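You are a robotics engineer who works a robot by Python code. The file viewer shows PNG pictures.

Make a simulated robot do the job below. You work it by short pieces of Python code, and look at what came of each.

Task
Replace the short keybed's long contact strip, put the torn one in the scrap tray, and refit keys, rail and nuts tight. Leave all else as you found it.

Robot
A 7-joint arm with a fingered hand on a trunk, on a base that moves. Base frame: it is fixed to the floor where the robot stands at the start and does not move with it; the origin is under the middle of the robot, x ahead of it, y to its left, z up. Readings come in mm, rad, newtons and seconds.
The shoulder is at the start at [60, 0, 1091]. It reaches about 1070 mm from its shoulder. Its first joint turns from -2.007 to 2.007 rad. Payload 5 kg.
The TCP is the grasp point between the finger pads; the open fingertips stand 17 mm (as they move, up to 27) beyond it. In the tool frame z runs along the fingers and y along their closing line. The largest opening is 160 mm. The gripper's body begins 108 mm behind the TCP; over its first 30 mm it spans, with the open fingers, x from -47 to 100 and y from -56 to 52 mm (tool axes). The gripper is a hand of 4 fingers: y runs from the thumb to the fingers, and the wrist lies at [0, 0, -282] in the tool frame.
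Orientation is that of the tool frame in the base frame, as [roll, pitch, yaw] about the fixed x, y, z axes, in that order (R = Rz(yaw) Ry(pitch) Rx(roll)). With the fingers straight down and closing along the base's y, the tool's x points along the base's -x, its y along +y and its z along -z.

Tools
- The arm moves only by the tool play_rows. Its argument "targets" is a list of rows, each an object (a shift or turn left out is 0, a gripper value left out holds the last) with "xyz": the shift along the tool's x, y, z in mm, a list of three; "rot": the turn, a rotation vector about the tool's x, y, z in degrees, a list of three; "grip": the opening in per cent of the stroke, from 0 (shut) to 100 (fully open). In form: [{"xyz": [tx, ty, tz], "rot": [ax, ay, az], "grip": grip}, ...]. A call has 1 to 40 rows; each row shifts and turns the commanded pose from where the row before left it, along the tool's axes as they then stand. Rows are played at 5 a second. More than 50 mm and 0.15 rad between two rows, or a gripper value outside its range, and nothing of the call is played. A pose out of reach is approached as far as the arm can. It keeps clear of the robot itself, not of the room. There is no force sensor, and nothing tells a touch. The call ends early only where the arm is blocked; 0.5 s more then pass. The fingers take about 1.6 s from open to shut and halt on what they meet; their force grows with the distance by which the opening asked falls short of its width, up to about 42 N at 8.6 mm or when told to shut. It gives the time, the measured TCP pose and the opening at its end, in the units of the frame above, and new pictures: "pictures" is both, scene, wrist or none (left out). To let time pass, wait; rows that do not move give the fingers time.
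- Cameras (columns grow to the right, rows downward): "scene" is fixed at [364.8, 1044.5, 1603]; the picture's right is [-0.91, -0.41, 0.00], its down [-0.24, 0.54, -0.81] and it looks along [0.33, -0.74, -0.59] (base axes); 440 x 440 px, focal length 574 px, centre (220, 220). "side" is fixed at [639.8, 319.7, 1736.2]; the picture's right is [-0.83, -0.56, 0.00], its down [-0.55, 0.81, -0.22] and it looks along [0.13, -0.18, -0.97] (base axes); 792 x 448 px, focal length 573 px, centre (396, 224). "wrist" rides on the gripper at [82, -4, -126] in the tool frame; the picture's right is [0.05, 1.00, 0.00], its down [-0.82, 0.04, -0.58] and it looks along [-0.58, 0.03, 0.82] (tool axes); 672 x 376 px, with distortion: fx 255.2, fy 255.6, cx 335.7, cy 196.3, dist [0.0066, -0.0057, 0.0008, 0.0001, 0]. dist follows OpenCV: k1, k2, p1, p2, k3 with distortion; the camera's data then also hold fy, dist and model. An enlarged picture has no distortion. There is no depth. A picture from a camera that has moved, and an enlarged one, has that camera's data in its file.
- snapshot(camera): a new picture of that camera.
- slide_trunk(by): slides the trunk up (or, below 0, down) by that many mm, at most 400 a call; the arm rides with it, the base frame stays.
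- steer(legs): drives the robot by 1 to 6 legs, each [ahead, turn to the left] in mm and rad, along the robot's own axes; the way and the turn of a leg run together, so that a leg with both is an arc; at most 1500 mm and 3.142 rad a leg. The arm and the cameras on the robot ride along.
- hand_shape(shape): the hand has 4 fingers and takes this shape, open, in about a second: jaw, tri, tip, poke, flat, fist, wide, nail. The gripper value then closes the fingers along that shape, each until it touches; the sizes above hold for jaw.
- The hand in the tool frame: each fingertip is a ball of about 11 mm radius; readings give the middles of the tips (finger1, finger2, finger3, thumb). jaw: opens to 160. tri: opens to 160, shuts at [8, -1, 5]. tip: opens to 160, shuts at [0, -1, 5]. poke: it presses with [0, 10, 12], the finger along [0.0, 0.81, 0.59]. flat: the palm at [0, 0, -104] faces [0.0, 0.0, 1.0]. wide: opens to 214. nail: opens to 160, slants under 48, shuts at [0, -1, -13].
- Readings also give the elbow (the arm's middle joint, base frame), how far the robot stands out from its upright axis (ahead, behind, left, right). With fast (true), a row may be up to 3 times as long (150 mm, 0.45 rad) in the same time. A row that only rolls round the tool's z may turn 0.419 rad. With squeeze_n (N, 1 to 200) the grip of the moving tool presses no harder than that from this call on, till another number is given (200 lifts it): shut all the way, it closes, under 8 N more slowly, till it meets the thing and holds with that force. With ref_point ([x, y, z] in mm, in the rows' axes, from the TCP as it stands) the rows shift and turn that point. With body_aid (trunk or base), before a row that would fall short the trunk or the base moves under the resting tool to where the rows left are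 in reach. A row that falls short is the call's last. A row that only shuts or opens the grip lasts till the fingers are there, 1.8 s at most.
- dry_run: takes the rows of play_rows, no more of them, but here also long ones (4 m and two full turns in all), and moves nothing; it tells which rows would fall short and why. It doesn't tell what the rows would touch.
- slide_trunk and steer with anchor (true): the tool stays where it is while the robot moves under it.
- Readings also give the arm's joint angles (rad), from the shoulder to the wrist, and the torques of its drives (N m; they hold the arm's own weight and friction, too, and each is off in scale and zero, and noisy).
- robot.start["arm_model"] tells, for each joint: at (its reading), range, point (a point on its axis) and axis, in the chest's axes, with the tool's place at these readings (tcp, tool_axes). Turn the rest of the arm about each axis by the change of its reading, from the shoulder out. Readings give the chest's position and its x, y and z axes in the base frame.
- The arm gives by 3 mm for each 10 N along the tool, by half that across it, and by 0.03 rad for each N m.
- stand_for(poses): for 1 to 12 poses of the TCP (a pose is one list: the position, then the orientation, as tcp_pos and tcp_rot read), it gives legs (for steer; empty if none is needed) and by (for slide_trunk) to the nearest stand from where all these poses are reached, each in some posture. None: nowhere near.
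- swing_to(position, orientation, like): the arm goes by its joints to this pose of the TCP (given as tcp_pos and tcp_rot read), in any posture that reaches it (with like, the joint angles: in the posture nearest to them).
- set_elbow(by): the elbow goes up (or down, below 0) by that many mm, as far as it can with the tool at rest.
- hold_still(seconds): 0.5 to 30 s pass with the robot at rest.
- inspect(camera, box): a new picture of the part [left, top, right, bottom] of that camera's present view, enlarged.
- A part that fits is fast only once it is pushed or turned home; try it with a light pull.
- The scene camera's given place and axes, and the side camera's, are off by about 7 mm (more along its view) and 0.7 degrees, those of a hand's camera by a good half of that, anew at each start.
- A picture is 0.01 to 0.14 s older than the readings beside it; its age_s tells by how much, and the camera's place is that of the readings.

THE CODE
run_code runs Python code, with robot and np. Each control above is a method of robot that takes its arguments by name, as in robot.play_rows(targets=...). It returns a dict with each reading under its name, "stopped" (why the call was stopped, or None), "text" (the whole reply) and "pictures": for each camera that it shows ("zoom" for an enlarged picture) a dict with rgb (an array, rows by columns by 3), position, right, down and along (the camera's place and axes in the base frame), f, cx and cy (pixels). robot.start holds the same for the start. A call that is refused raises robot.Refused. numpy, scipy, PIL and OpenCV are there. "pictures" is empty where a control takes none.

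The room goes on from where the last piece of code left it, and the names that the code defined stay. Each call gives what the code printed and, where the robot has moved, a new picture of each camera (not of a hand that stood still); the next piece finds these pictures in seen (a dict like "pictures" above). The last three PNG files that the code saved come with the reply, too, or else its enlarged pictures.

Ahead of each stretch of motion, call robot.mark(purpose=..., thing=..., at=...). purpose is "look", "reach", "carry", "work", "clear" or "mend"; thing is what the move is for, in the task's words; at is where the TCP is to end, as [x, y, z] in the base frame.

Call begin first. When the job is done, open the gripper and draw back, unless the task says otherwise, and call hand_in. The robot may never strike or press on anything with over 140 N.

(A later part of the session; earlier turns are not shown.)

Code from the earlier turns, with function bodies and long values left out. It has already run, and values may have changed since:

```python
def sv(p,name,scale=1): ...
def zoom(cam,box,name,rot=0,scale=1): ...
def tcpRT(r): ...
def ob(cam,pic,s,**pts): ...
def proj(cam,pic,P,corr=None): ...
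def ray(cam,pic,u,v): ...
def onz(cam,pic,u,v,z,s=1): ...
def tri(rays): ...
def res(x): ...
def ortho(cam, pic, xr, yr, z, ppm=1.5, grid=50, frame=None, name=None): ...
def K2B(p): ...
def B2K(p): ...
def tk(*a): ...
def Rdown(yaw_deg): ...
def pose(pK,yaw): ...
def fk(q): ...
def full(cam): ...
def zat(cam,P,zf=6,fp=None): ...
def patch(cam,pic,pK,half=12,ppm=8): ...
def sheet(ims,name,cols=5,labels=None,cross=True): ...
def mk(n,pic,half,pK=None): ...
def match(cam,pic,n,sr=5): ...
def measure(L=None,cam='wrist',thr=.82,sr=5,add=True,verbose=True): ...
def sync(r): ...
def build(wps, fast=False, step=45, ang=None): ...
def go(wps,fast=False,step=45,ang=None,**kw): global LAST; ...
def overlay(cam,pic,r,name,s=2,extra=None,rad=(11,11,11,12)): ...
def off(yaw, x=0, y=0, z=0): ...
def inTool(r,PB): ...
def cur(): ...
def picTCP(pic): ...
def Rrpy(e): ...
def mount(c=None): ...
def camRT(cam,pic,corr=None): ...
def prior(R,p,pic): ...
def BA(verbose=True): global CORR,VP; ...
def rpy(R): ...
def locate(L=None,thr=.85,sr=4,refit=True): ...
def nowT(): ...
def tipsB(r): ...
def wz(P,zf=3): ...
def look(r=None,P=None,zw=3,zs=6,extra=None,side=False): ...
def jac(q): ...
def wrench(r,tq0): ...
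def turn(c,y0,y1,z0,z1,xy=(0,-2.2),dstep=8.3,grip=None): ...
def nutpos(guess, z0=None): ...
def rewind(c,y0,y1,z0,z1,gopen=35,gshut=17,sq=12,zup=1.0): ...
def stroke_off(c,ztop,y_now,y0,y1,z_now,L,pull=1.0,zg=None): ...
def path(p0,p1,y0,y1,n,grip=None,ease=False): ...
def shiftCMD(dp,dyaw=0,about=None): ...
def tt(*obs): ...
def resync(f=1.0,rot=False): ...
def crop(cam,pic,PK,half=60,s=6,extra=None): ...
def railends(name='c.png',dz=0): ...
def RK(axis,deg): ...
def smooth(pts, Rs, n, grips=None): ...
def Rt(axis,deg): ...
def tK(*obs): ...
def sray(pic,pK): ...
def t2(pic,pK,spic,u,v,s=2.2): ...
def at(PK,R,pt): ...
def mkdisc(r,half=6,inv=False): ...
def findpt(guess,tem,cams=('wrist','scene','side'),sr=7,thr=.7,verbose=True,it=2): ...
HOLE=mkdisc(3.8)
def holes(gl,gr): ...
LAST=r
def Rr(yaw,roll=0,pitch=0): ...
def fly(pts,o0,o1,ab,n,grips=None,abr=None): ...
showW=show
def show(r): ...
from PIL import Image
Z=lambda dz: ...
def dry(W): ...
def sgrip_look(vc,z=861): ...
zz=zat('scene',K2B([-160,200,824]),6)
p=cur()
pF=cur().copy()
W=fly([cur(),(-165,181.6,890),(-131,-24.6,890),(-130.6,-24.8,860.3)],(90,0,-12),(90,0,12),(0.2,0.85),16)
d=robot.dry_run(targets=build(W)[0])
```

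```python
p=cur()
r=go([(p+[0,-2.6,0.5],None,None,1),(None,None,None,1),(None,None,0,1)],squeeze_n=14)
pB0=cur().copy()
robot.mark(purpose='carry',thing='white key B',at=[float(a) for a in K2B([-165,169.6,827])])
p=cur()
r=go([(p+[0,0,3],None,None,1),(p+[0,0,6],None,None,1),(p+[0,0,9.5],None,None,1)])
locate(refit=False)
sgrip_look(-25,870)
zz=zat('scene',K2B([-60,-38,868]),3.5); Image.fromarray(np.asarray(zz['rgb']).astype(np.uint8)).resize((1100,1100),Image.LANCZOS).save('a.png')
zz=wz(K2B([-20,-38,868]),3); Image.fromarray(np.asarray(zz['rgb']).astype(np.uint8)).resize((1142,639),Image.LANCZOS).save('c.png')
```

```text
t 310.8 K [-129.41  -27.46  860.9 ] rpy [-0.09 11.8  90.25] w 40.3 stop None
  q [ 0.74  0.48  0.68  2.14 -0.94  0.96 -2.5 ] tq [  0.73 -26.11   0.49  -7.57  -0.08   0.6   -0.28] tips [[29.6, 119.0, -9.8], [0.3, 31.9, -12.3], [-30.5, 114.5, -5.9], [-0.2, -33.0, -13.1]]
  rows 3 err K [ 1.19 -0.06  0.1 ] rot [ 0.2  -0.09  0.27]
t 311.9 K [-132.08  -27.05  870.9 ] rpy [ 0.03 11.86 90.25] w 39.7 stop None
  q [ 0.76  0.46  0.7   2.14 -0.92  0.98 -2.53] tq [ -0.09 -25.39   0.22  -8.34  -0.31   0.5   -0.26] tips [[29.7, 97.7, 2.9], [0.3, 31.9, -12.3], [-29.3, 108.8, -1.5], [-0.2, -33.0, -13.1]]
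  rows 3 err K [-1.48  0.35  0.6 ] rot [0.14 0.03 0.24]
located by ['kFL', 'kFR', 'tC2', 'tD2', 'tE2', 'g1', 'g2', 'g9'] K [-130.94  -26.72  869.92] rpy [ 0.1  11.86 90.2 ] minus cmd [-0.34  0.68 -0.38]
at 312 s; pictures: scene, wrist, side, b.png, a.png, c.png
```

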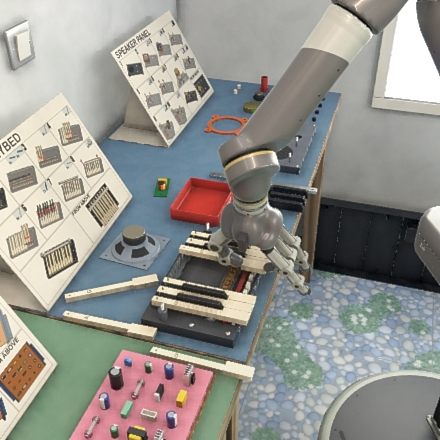

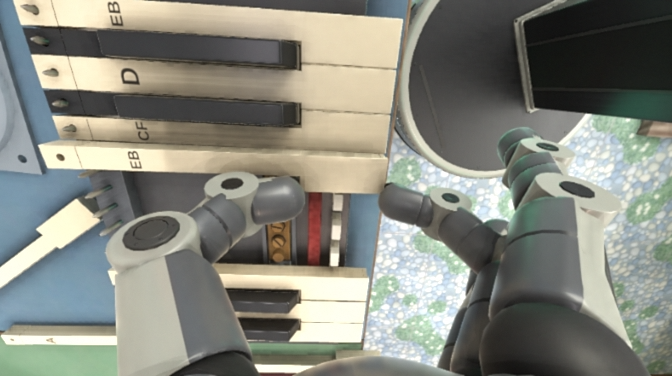

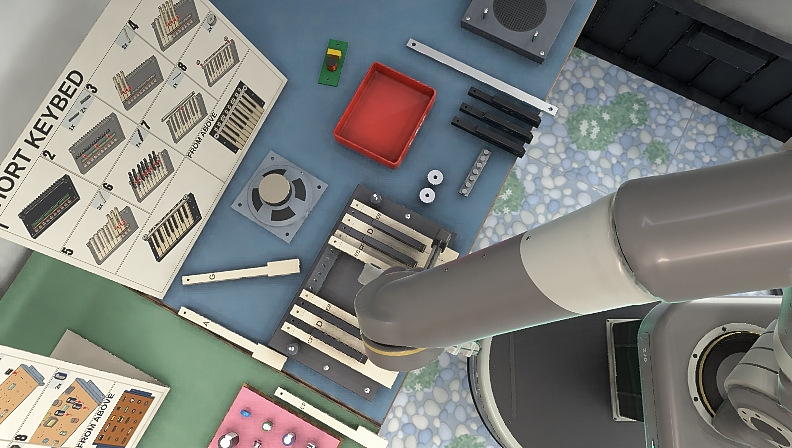

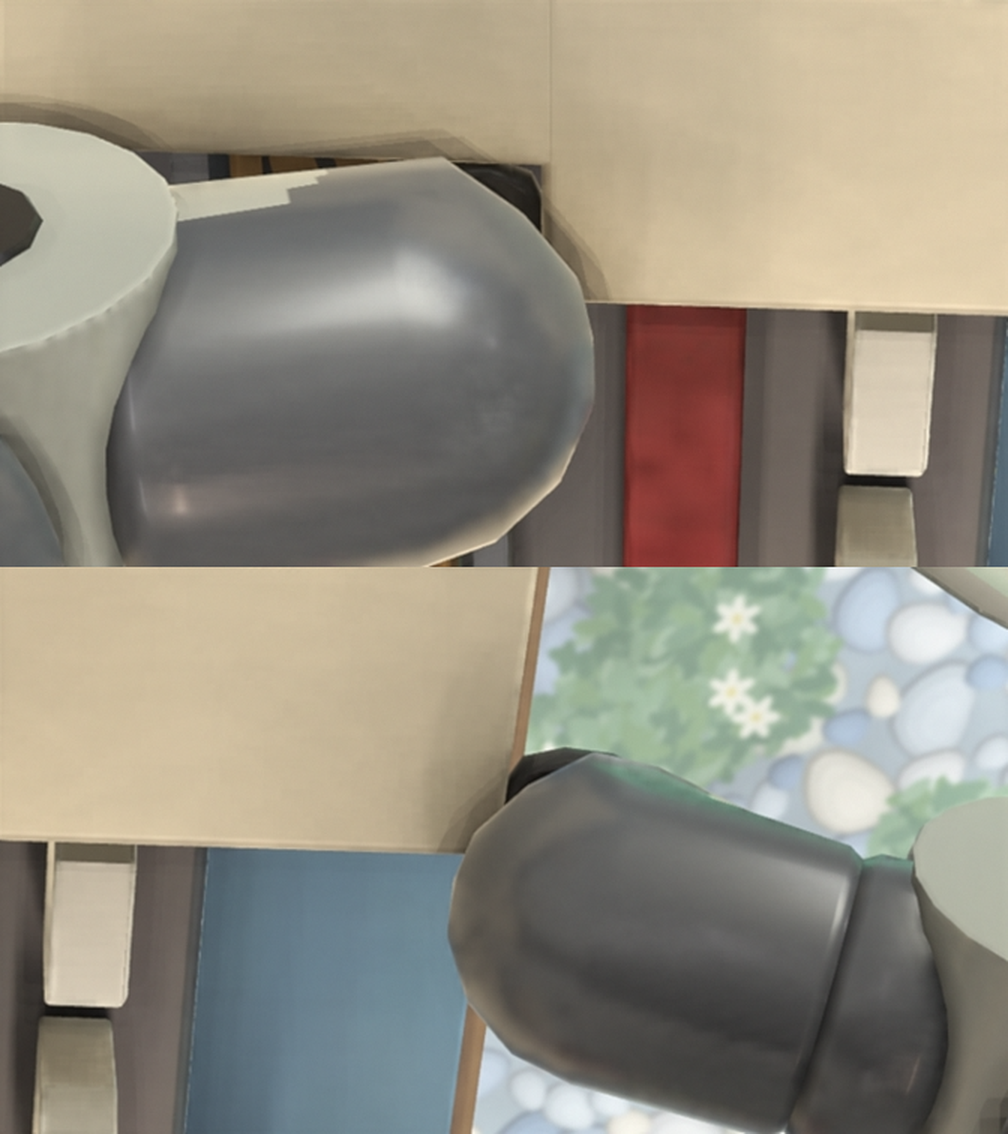

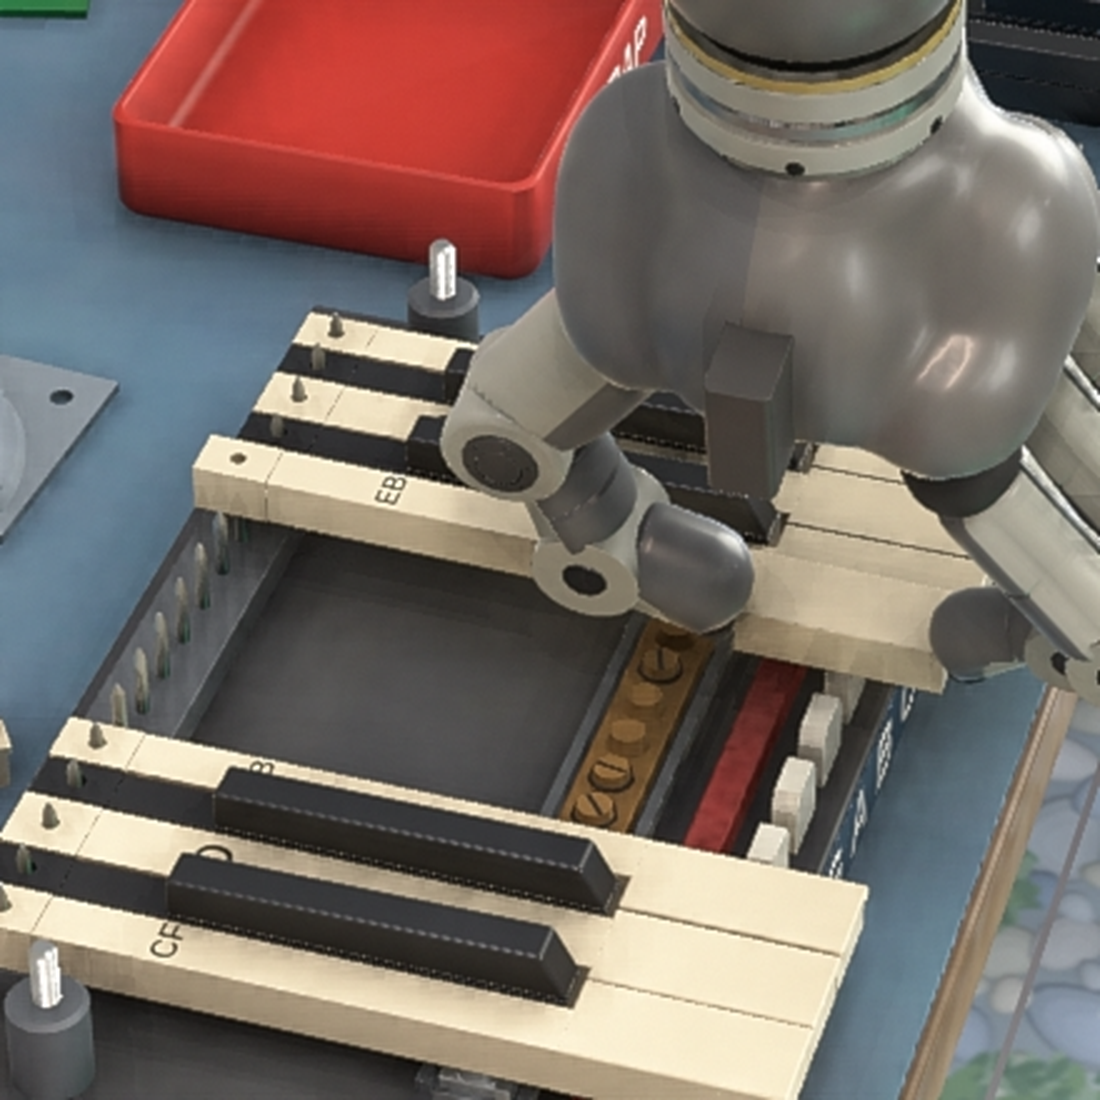

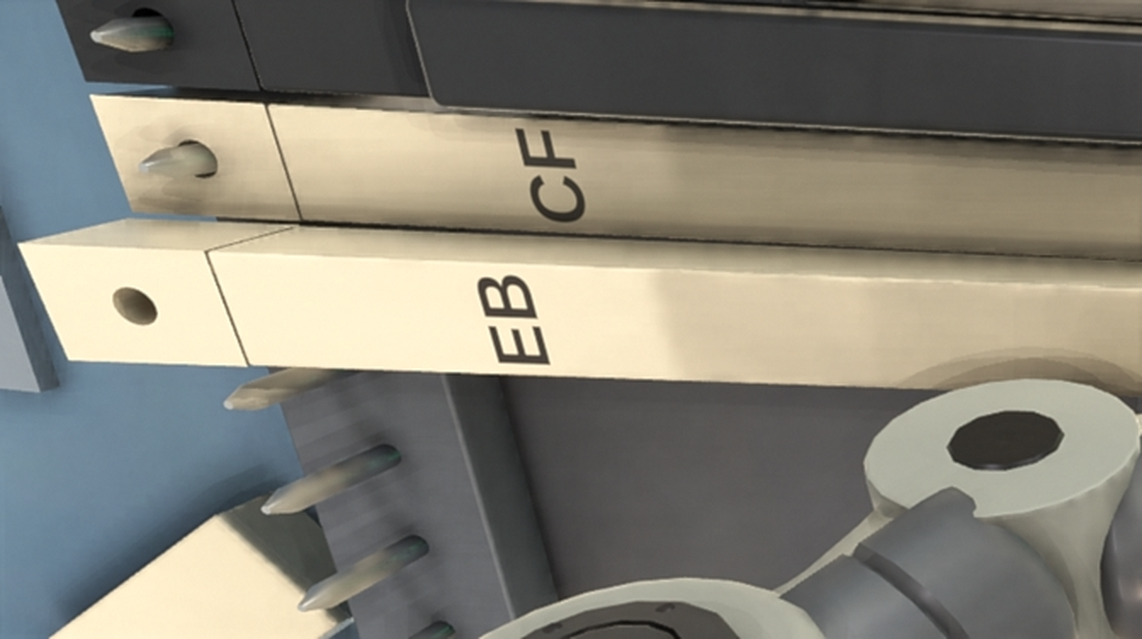

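```python
p=cur()
W=[(p+[0,0,4],None,None,1),(p+[0,0,9],None,None,1)]
W+=fly([p+[0,0,9],p+[0,0,28],(-163,168.2,899),(-165,168.0,830.8)],(90,0,12),(90,0,12),(0,1),17)
d=robot.dry_run(targets=build(W)[0]); print(d['text'][:200])
showW(W)
if 'every row' in d['text']:
    r=go(W)
    locate(refit=False)
    a,b,c=look(P=[-100,160,828],zw=1.3,zs=3,side=3)
```

```text
every row is in reach
fingertips at the last pose, as now bent (base frame): [[513.0, 379.0, 833.0], [574.0, 419.0, 842.0], [495.0, 437.0, 826.0], [638.0, 426.0, 843.0]]
[-130.6  -27.4  874.3] 4.0 0.0 None
[-130.6  -27.4  879.3] 5.0 0.0 None
[-130.7  -26.6  884.8] 5.6 0.0 None
[-131.2  -23.8  892.2] 7.9 0.0 None
[-132.6  -15.2  897.2] 10.0 0.0 None
[-135.1    0.   898.4] 15.5 0.0 None
[-138.2   18.6  898.5] 18.8 0.0 None
[-141.6   39.1  898.5] 20.7 0.0 None
[-145.2   60.8  898.6] 22.0 0.0 None
[-148.9   83.3  898.7] 22.8 0.0 None
[-152.7  106.1  898.8] 23.1 0.0 None
[-156.4  128.6  898.9] 22.8 0.0 None
[-160.   150.   898.6] 21.7 0.0 None
[-162.6  164.6  892.8] 16.0 0.0 None
[-163.6  168.   877.4] 15.8 0.0 None
[-164.1  168.1  861. ] 16.4 0.0 None
[-164.5  168.   847.4] 13.7 0.0 None
[-164.8  168.   837.1] 10.3 0.0 None
[-165.   168.   830.8] 6.3 0.0 None
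t 316.1 K [-165.13  169.55  829.6 ] rpy [ 0.03 11.86 90.25] w 39.5 stop None
  q [ 0.31  0.69  0.69  1.92 -1.02  1.12 -2.16] tq [  0.05 -31.89   1.46  -7.44  -0.18   0.48  -0.26] tips [[29.7, 94.0, 4.3], [0.3, 31.9, -12.3], [-29.9, 94.2, 4.0], [-0.2, -33.0, -13.1]]
  rows 19 err K [-0.13  1.55 -1.2 ] rot [0.14 0.03 0.24]
located by ['kFL', 'g1'] K [-165.24  169.65  830.08] rpy [ 0.03 11.92 90.2 ] minus cmd [-0.24  1.65 -0.72]
at 316 s; pictures: scene, wrist, side, a.png, b.png, c.png
```

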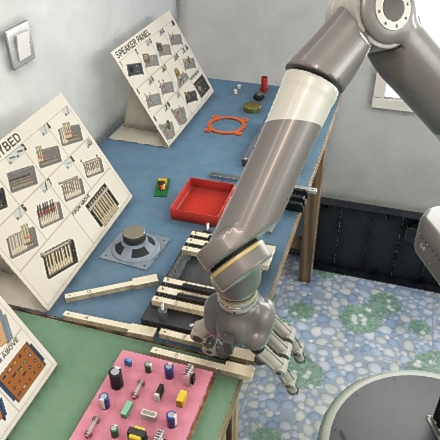

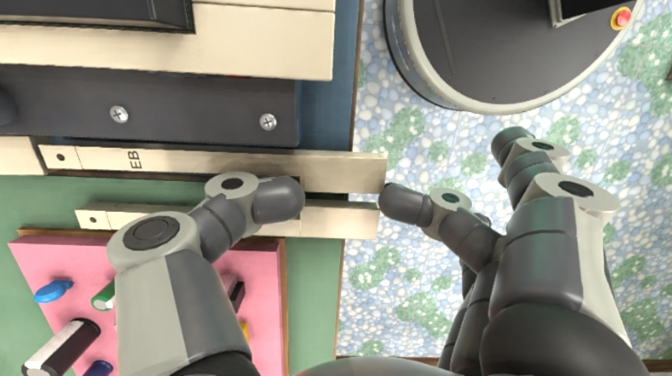

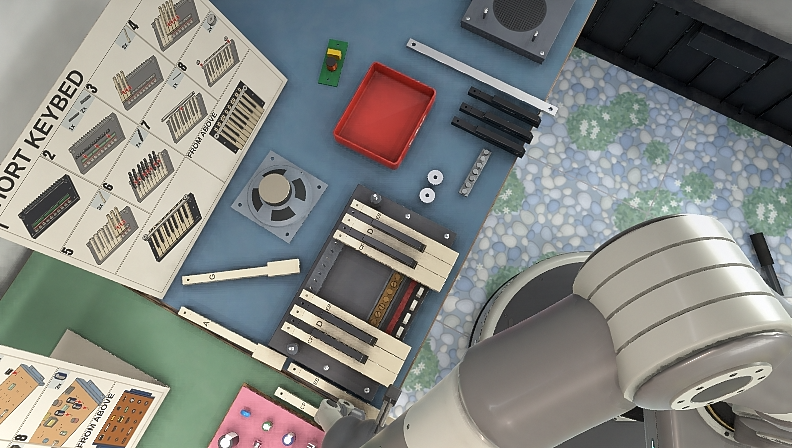

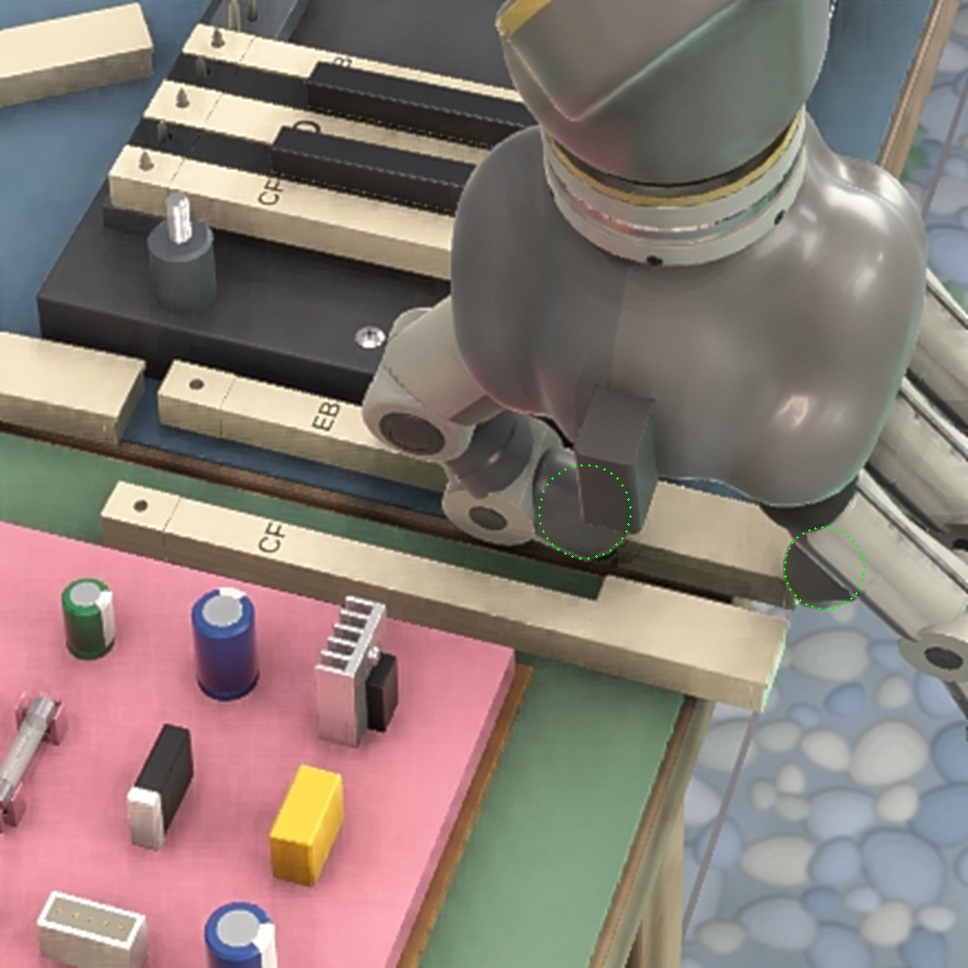

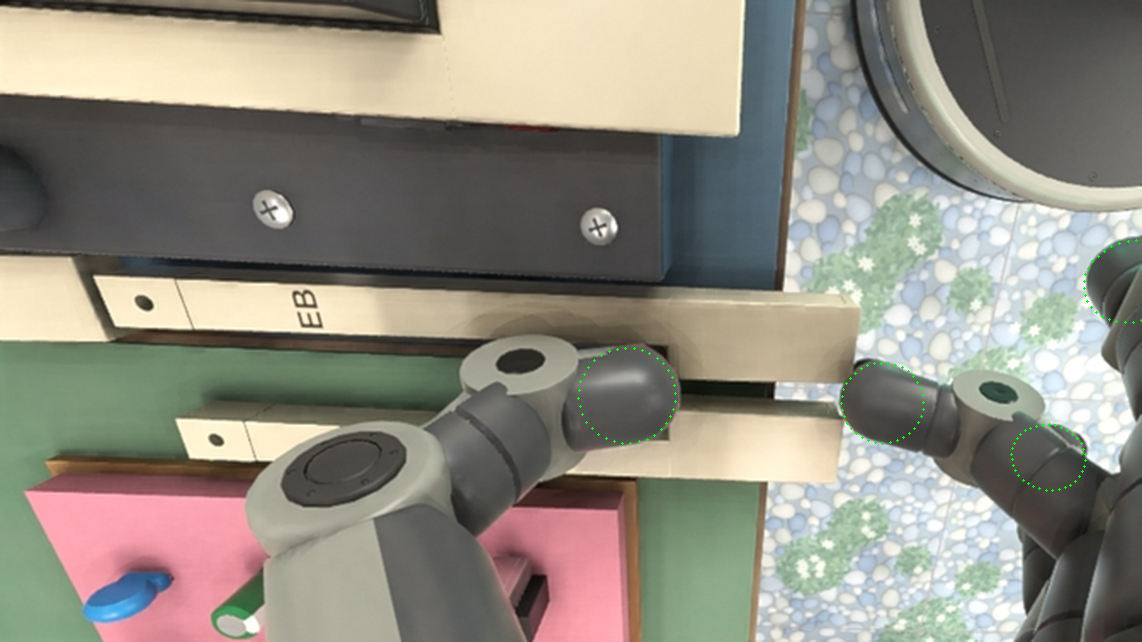

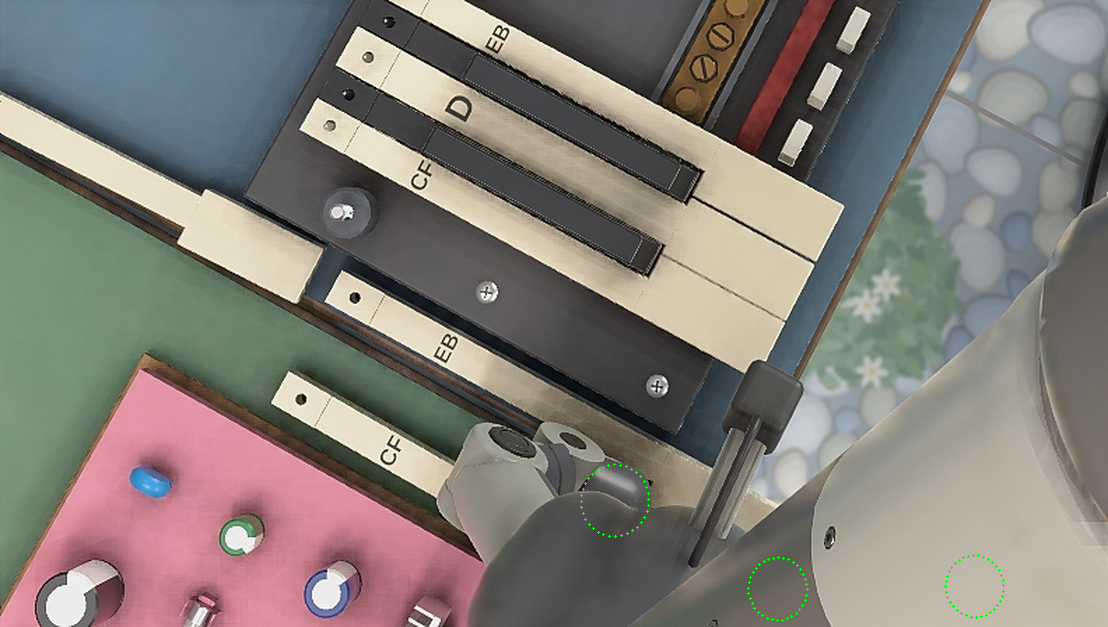

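```python
zs=zat('side',K2B([-89,-1,848]),6); zc=zat('scene',K2B([-89,-1,848]),6)
o1=ortho('side',zs,(-125,-60),(-62,60),846,8,10,K2B); o2=ortho('scene',zc,(-125,-60),(-62,60),846,8,10,K2B)
sheet([np.asarray(o1),np.asarray(o2)],'a.png',1,cross=False)
zs2=zat('side',K2B([-119,-257,824]),6); zc2=zat('scene',K2B([-119,-257,824]),6)
o1=ortho('side',zs2,(-150,-88),(-318,-196),823,8,10,K2B); o2=ortho('scene',zc2,(-150,-88),(-318,-196),823,8,10,K2B)
sheet([np.asarray(o1),np.asarray(o2)],'b.png',1,cross=False)
i1=np.asarray(Image.fromarray(np.asarray(zc['rgb']).astype(np.uint8)).resize((700,700),Image.LANCZOS)); i2=np.asarray(Image.fromarray(np.asarray(zc2['rgb']).astype(np.uint8)).resize((700,700),Image.LANCZOS))
sheet([i1,i2],'c.png',2,cross=False)
```

```text
at 316 s; pictures: a.png, b.png, c.png
```

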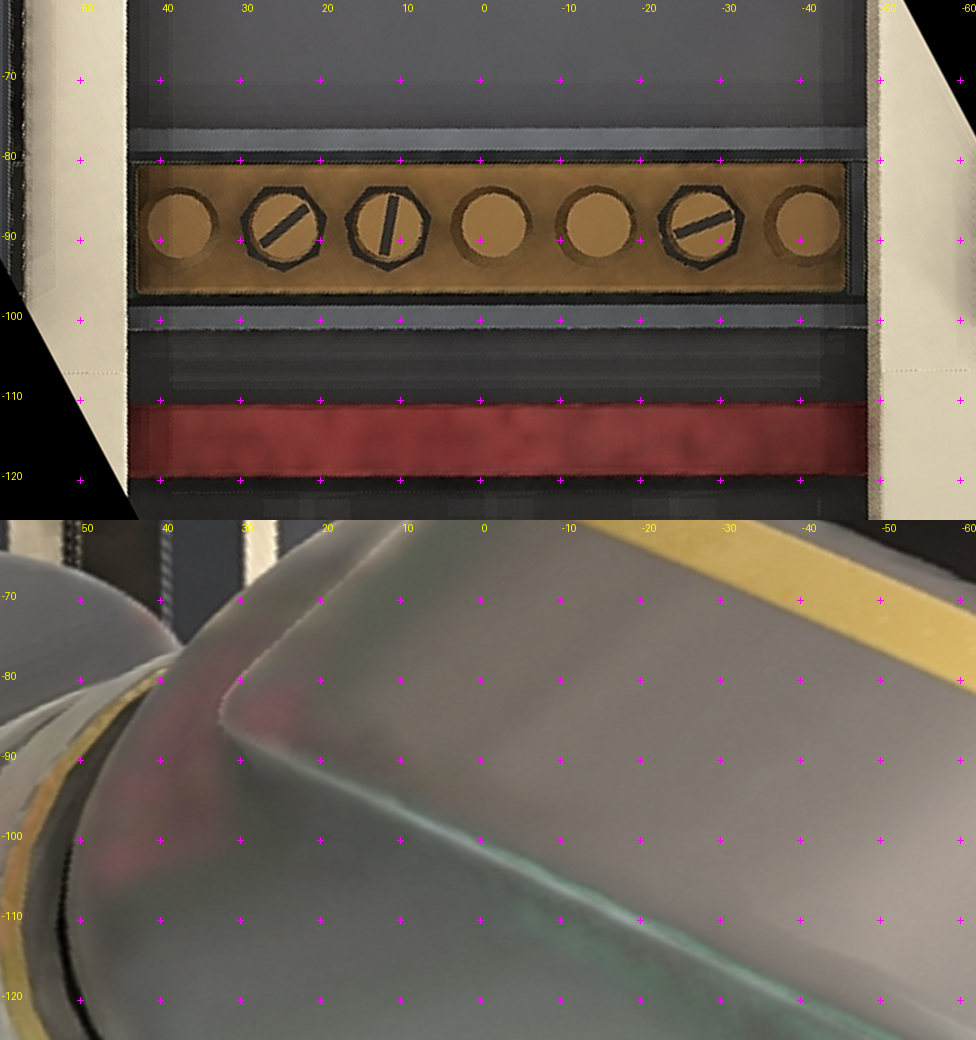

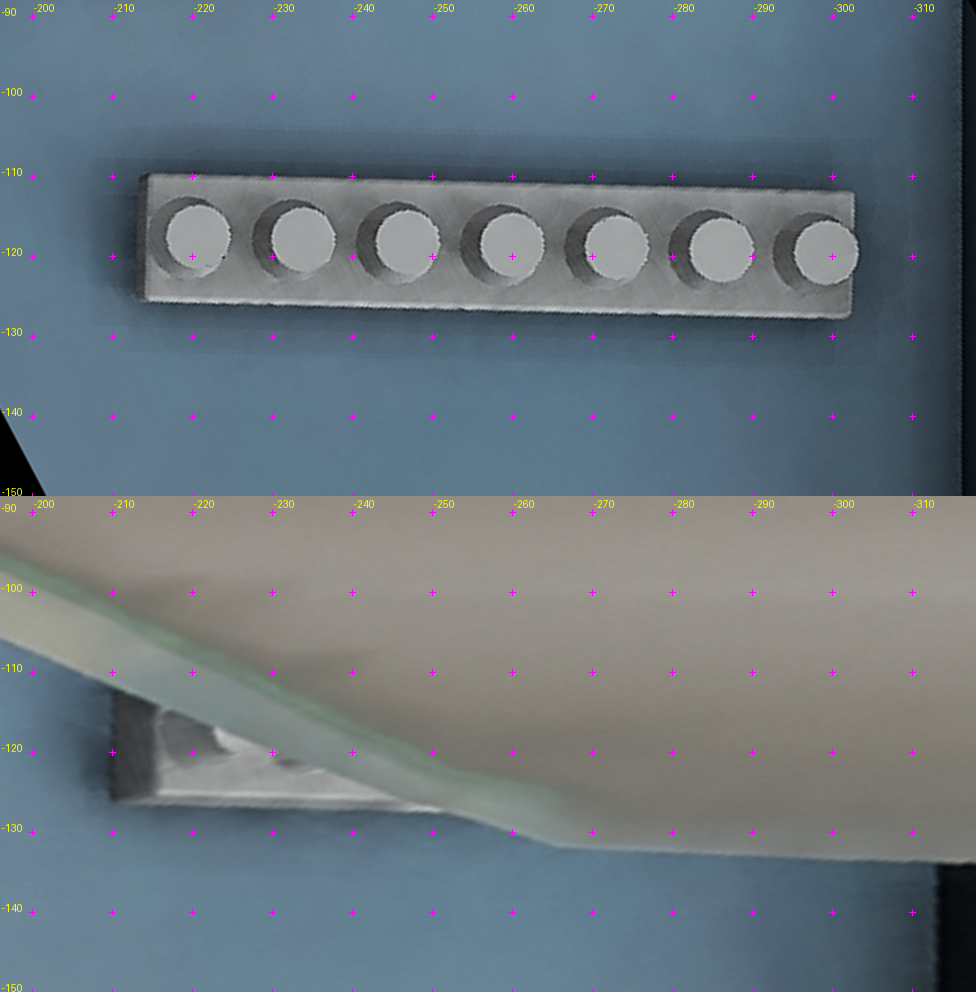

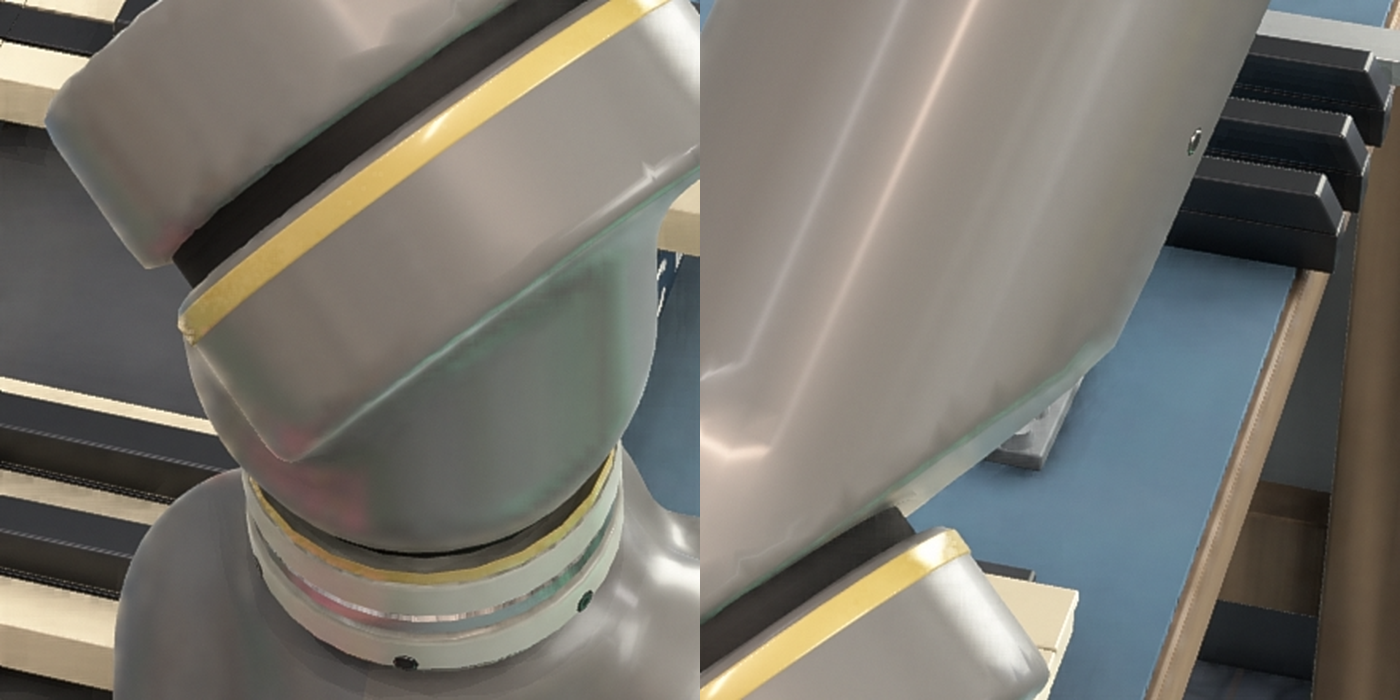

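```python
p=cur()
r=go([(p+[0,-0.3,-2.4],None,None,1),(None,None,48,1)])
pB=cur().copy(); print('B parked cmd',pB)
robot.mark(purpose='reach',thing='torn contact strip',at=[float(a) for a in K2B([-88.5,-1.3,848])])
W=fly([cur(),(-164,167.5,888),(-88.5,-2,888),(-88.5,-2,864)],(90,0,12),(90,5,0),(0.2,0.85),14,grips=([0,0.25,0.8,1],[48,48,16,16]))
d=robot.dry_run(targets=build(W)[0]); print(d['text'][:200])
if 'every row' in d['text']:
    r=go(W)
    locate(refit=False)
    a,b,c=look(P=[-97,-1,852],zw=2.5,zs=6)
    zL=zat('scene',K2B([-89,112,846]),6)
    Image.fromarray(np.asarray(zL['rgb']).astype(np.uint8)).resize((1000,1000),Image.LANCZOS).save('c.png')
```

```text
t 317.6 K [-165.44  169.49  828.5 ] rpy [ 0.03 11.86 90.25] w 48.9 stop None
  q [ 0.31  0.7   0.69  1.92 -1.02  1.12 -2.16] tq [  0.84 -32.43   1.48  -7.98  -0.11   0.64  -0.29] tips [[30.1, 120.4, -11.6], [-0.1, 34.1, -11.2], [-30.0, 122.0, -13.5], [-0.2, -37.0, -13.7]]
  rows 2 err K [-0.44  1.79  0.1 ] rot [0.14 0.03 0.24]
B parked cmd [-165.   167.7  828.4]
every row is in reach
fingertips at the last pose, as now bent (base frame): [[586.0, 216.0, 886.0], [668.0, 256.0, 877.0], [578.0, 276.0, 887.0], [739.0, 264.0, 874.0]]
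t 320.9 K [-89.21  -0.64 863.2 ] rpy [ 4.96 -0.11 90.02] w 16.2 stop None
  q [ 0.89  0.61  0.78  1.96 -0.79  1.02 -2.76] tq [  0.57 -30.25   1.89  -7.82   0.01   0.32  -0.18] tips [[29.5, 123.2, -12.9], [0.0, 19.1, -11.8], [-30.0, 122.0, -13.5], [-0.5, -21.1, -14.2]]
  rows 14 err K [-0.71  1.36 -0.8 ] rot [ 0.11 -0.04  0.02]
located by ['tC2', 'tD2'] K [-88.38  -0.63 863.54] rpy [ 4.97 -0.13 90.04] minus cmd [ 0.12  1.37 -0.46]
at 321 s; pictures: scene, wrist, side, a.png, b.png, c.png
```

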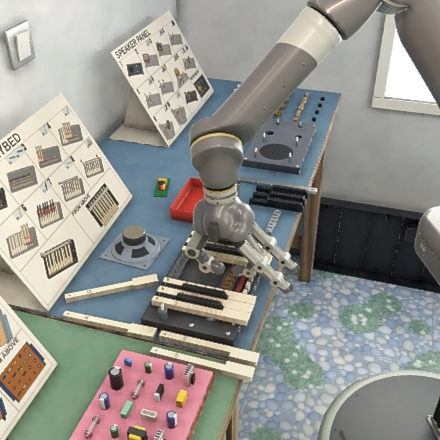

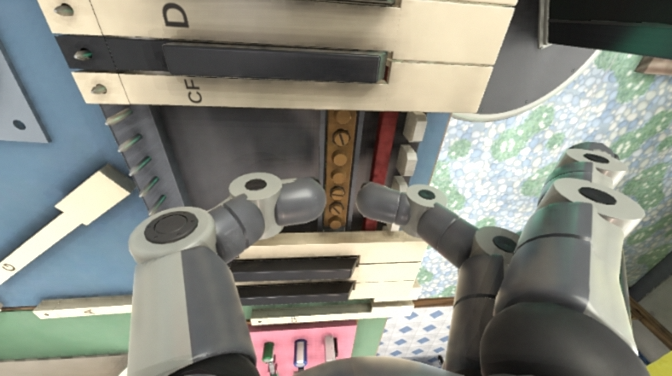

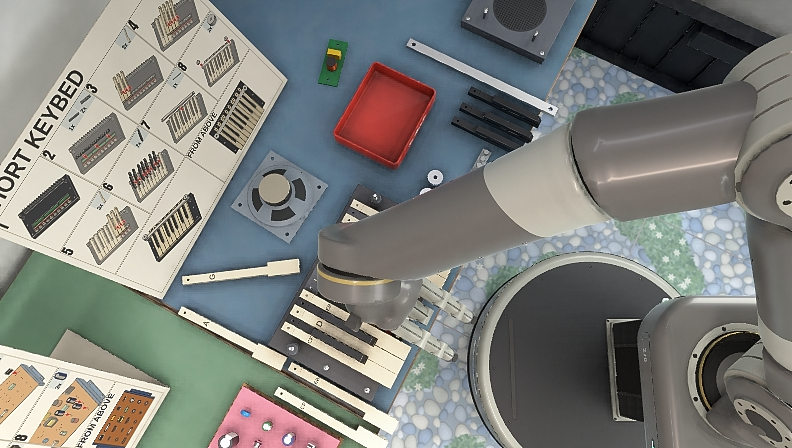

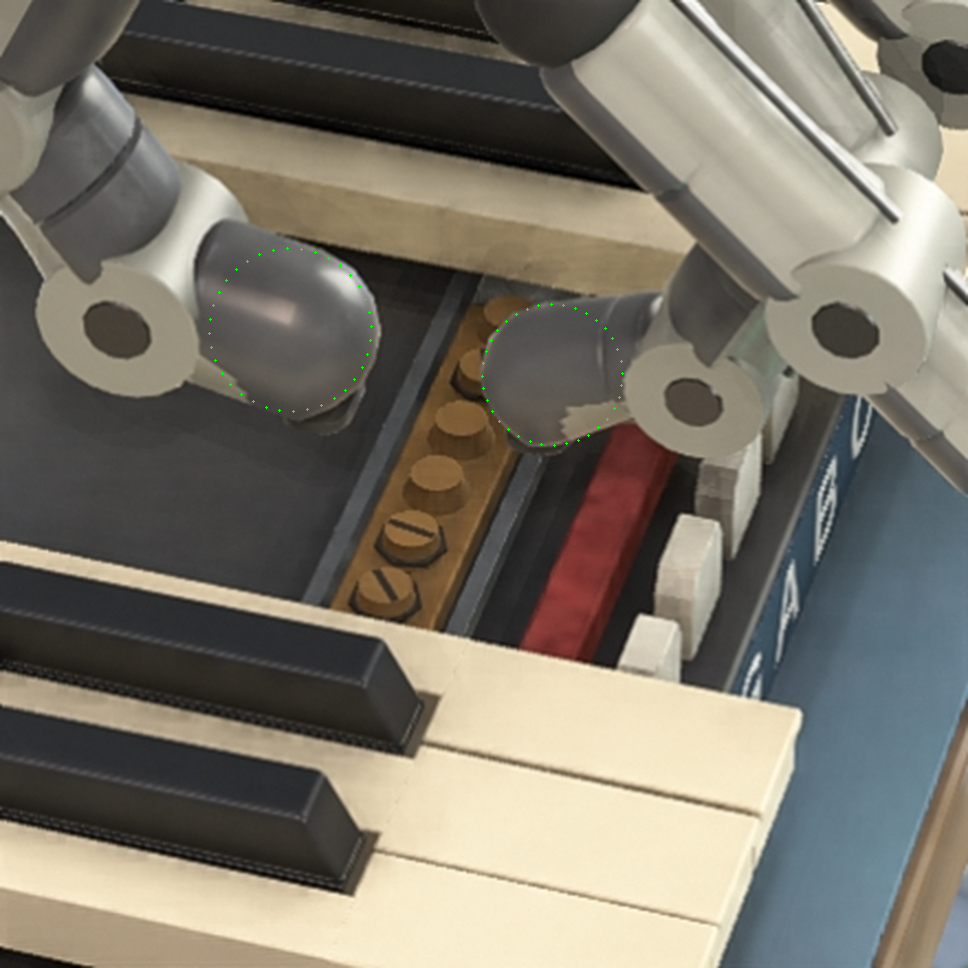

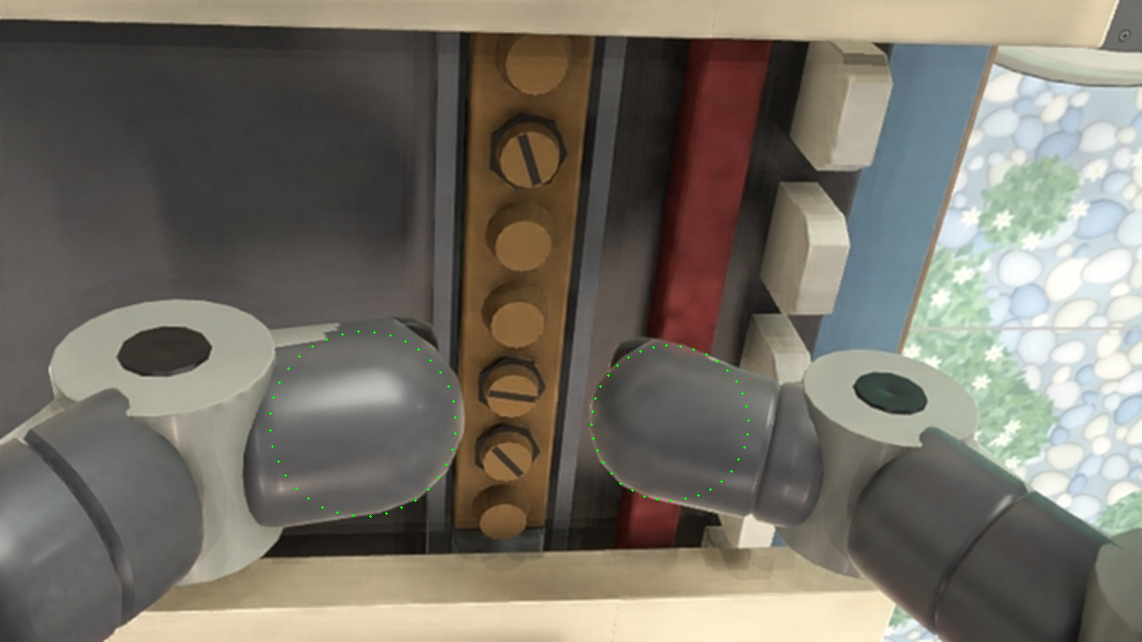

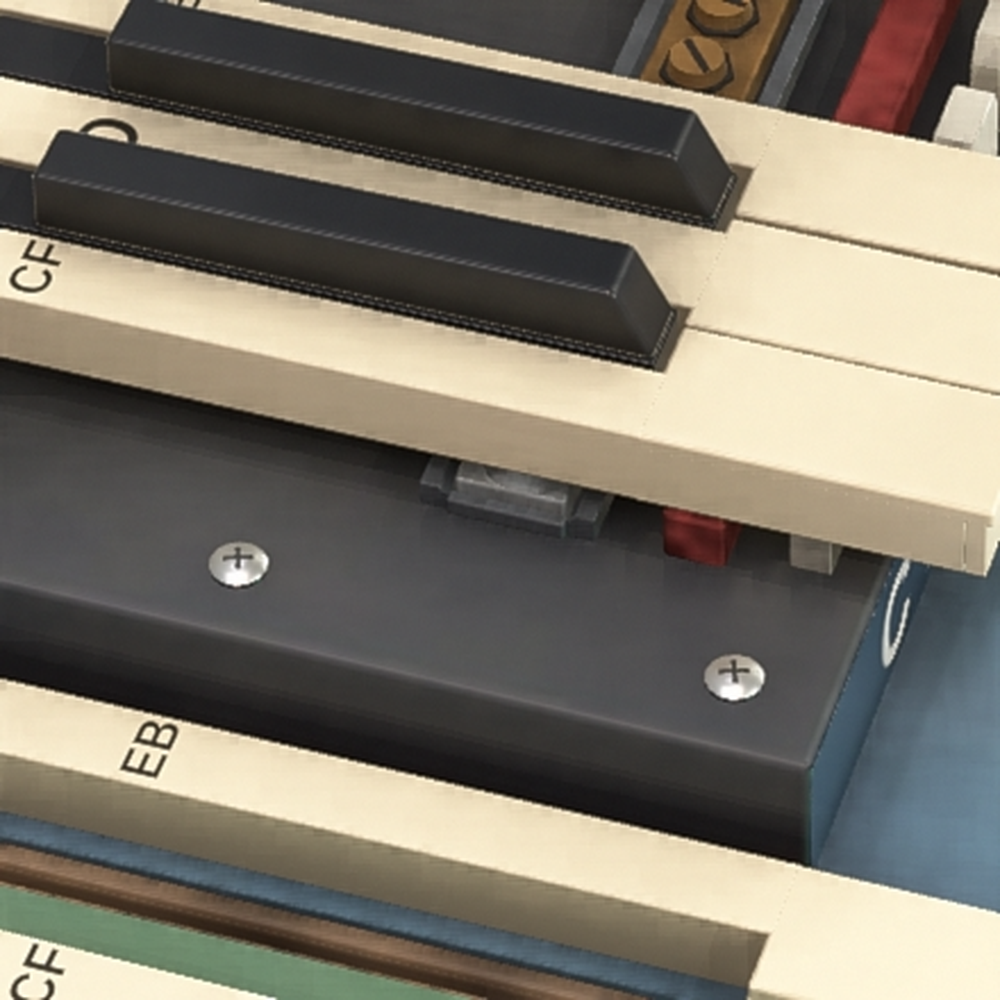

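```python
zw1=wz(K2B([-112,-10,852]),5); zc1=zat('scene',K2B([-110,0,852]),6); zs1=zs
def sv(z,name,s):
    im=Image.fromarray(np.asarray(z['rgb']).astype(np.uint8)); im=im.resize((int(im.width*s),int(im.height*s)),Image.LANCZOS); im.save(name)
sv(zw1,'b.png',2); 
c1=crop('scene',zc1,[-112,0,852],110,5); Image.fromarray(c1).save('a.png'); u0,v0=proj('scene',zc1,K2B([-112,0,852])); print(int(u0-110),int(v0-110))
c2=crop('scene',zL,[-89,112,845],55,10); Image.fromarray(c2).save('c.png'); u1,v1=proj('scene',zL,K2B([-89,112,845])); print(int(u1-55),int(v1-55))
```

```text
119 114
169 170
at 321 s; pictures: b.png, a.png, c.png
```

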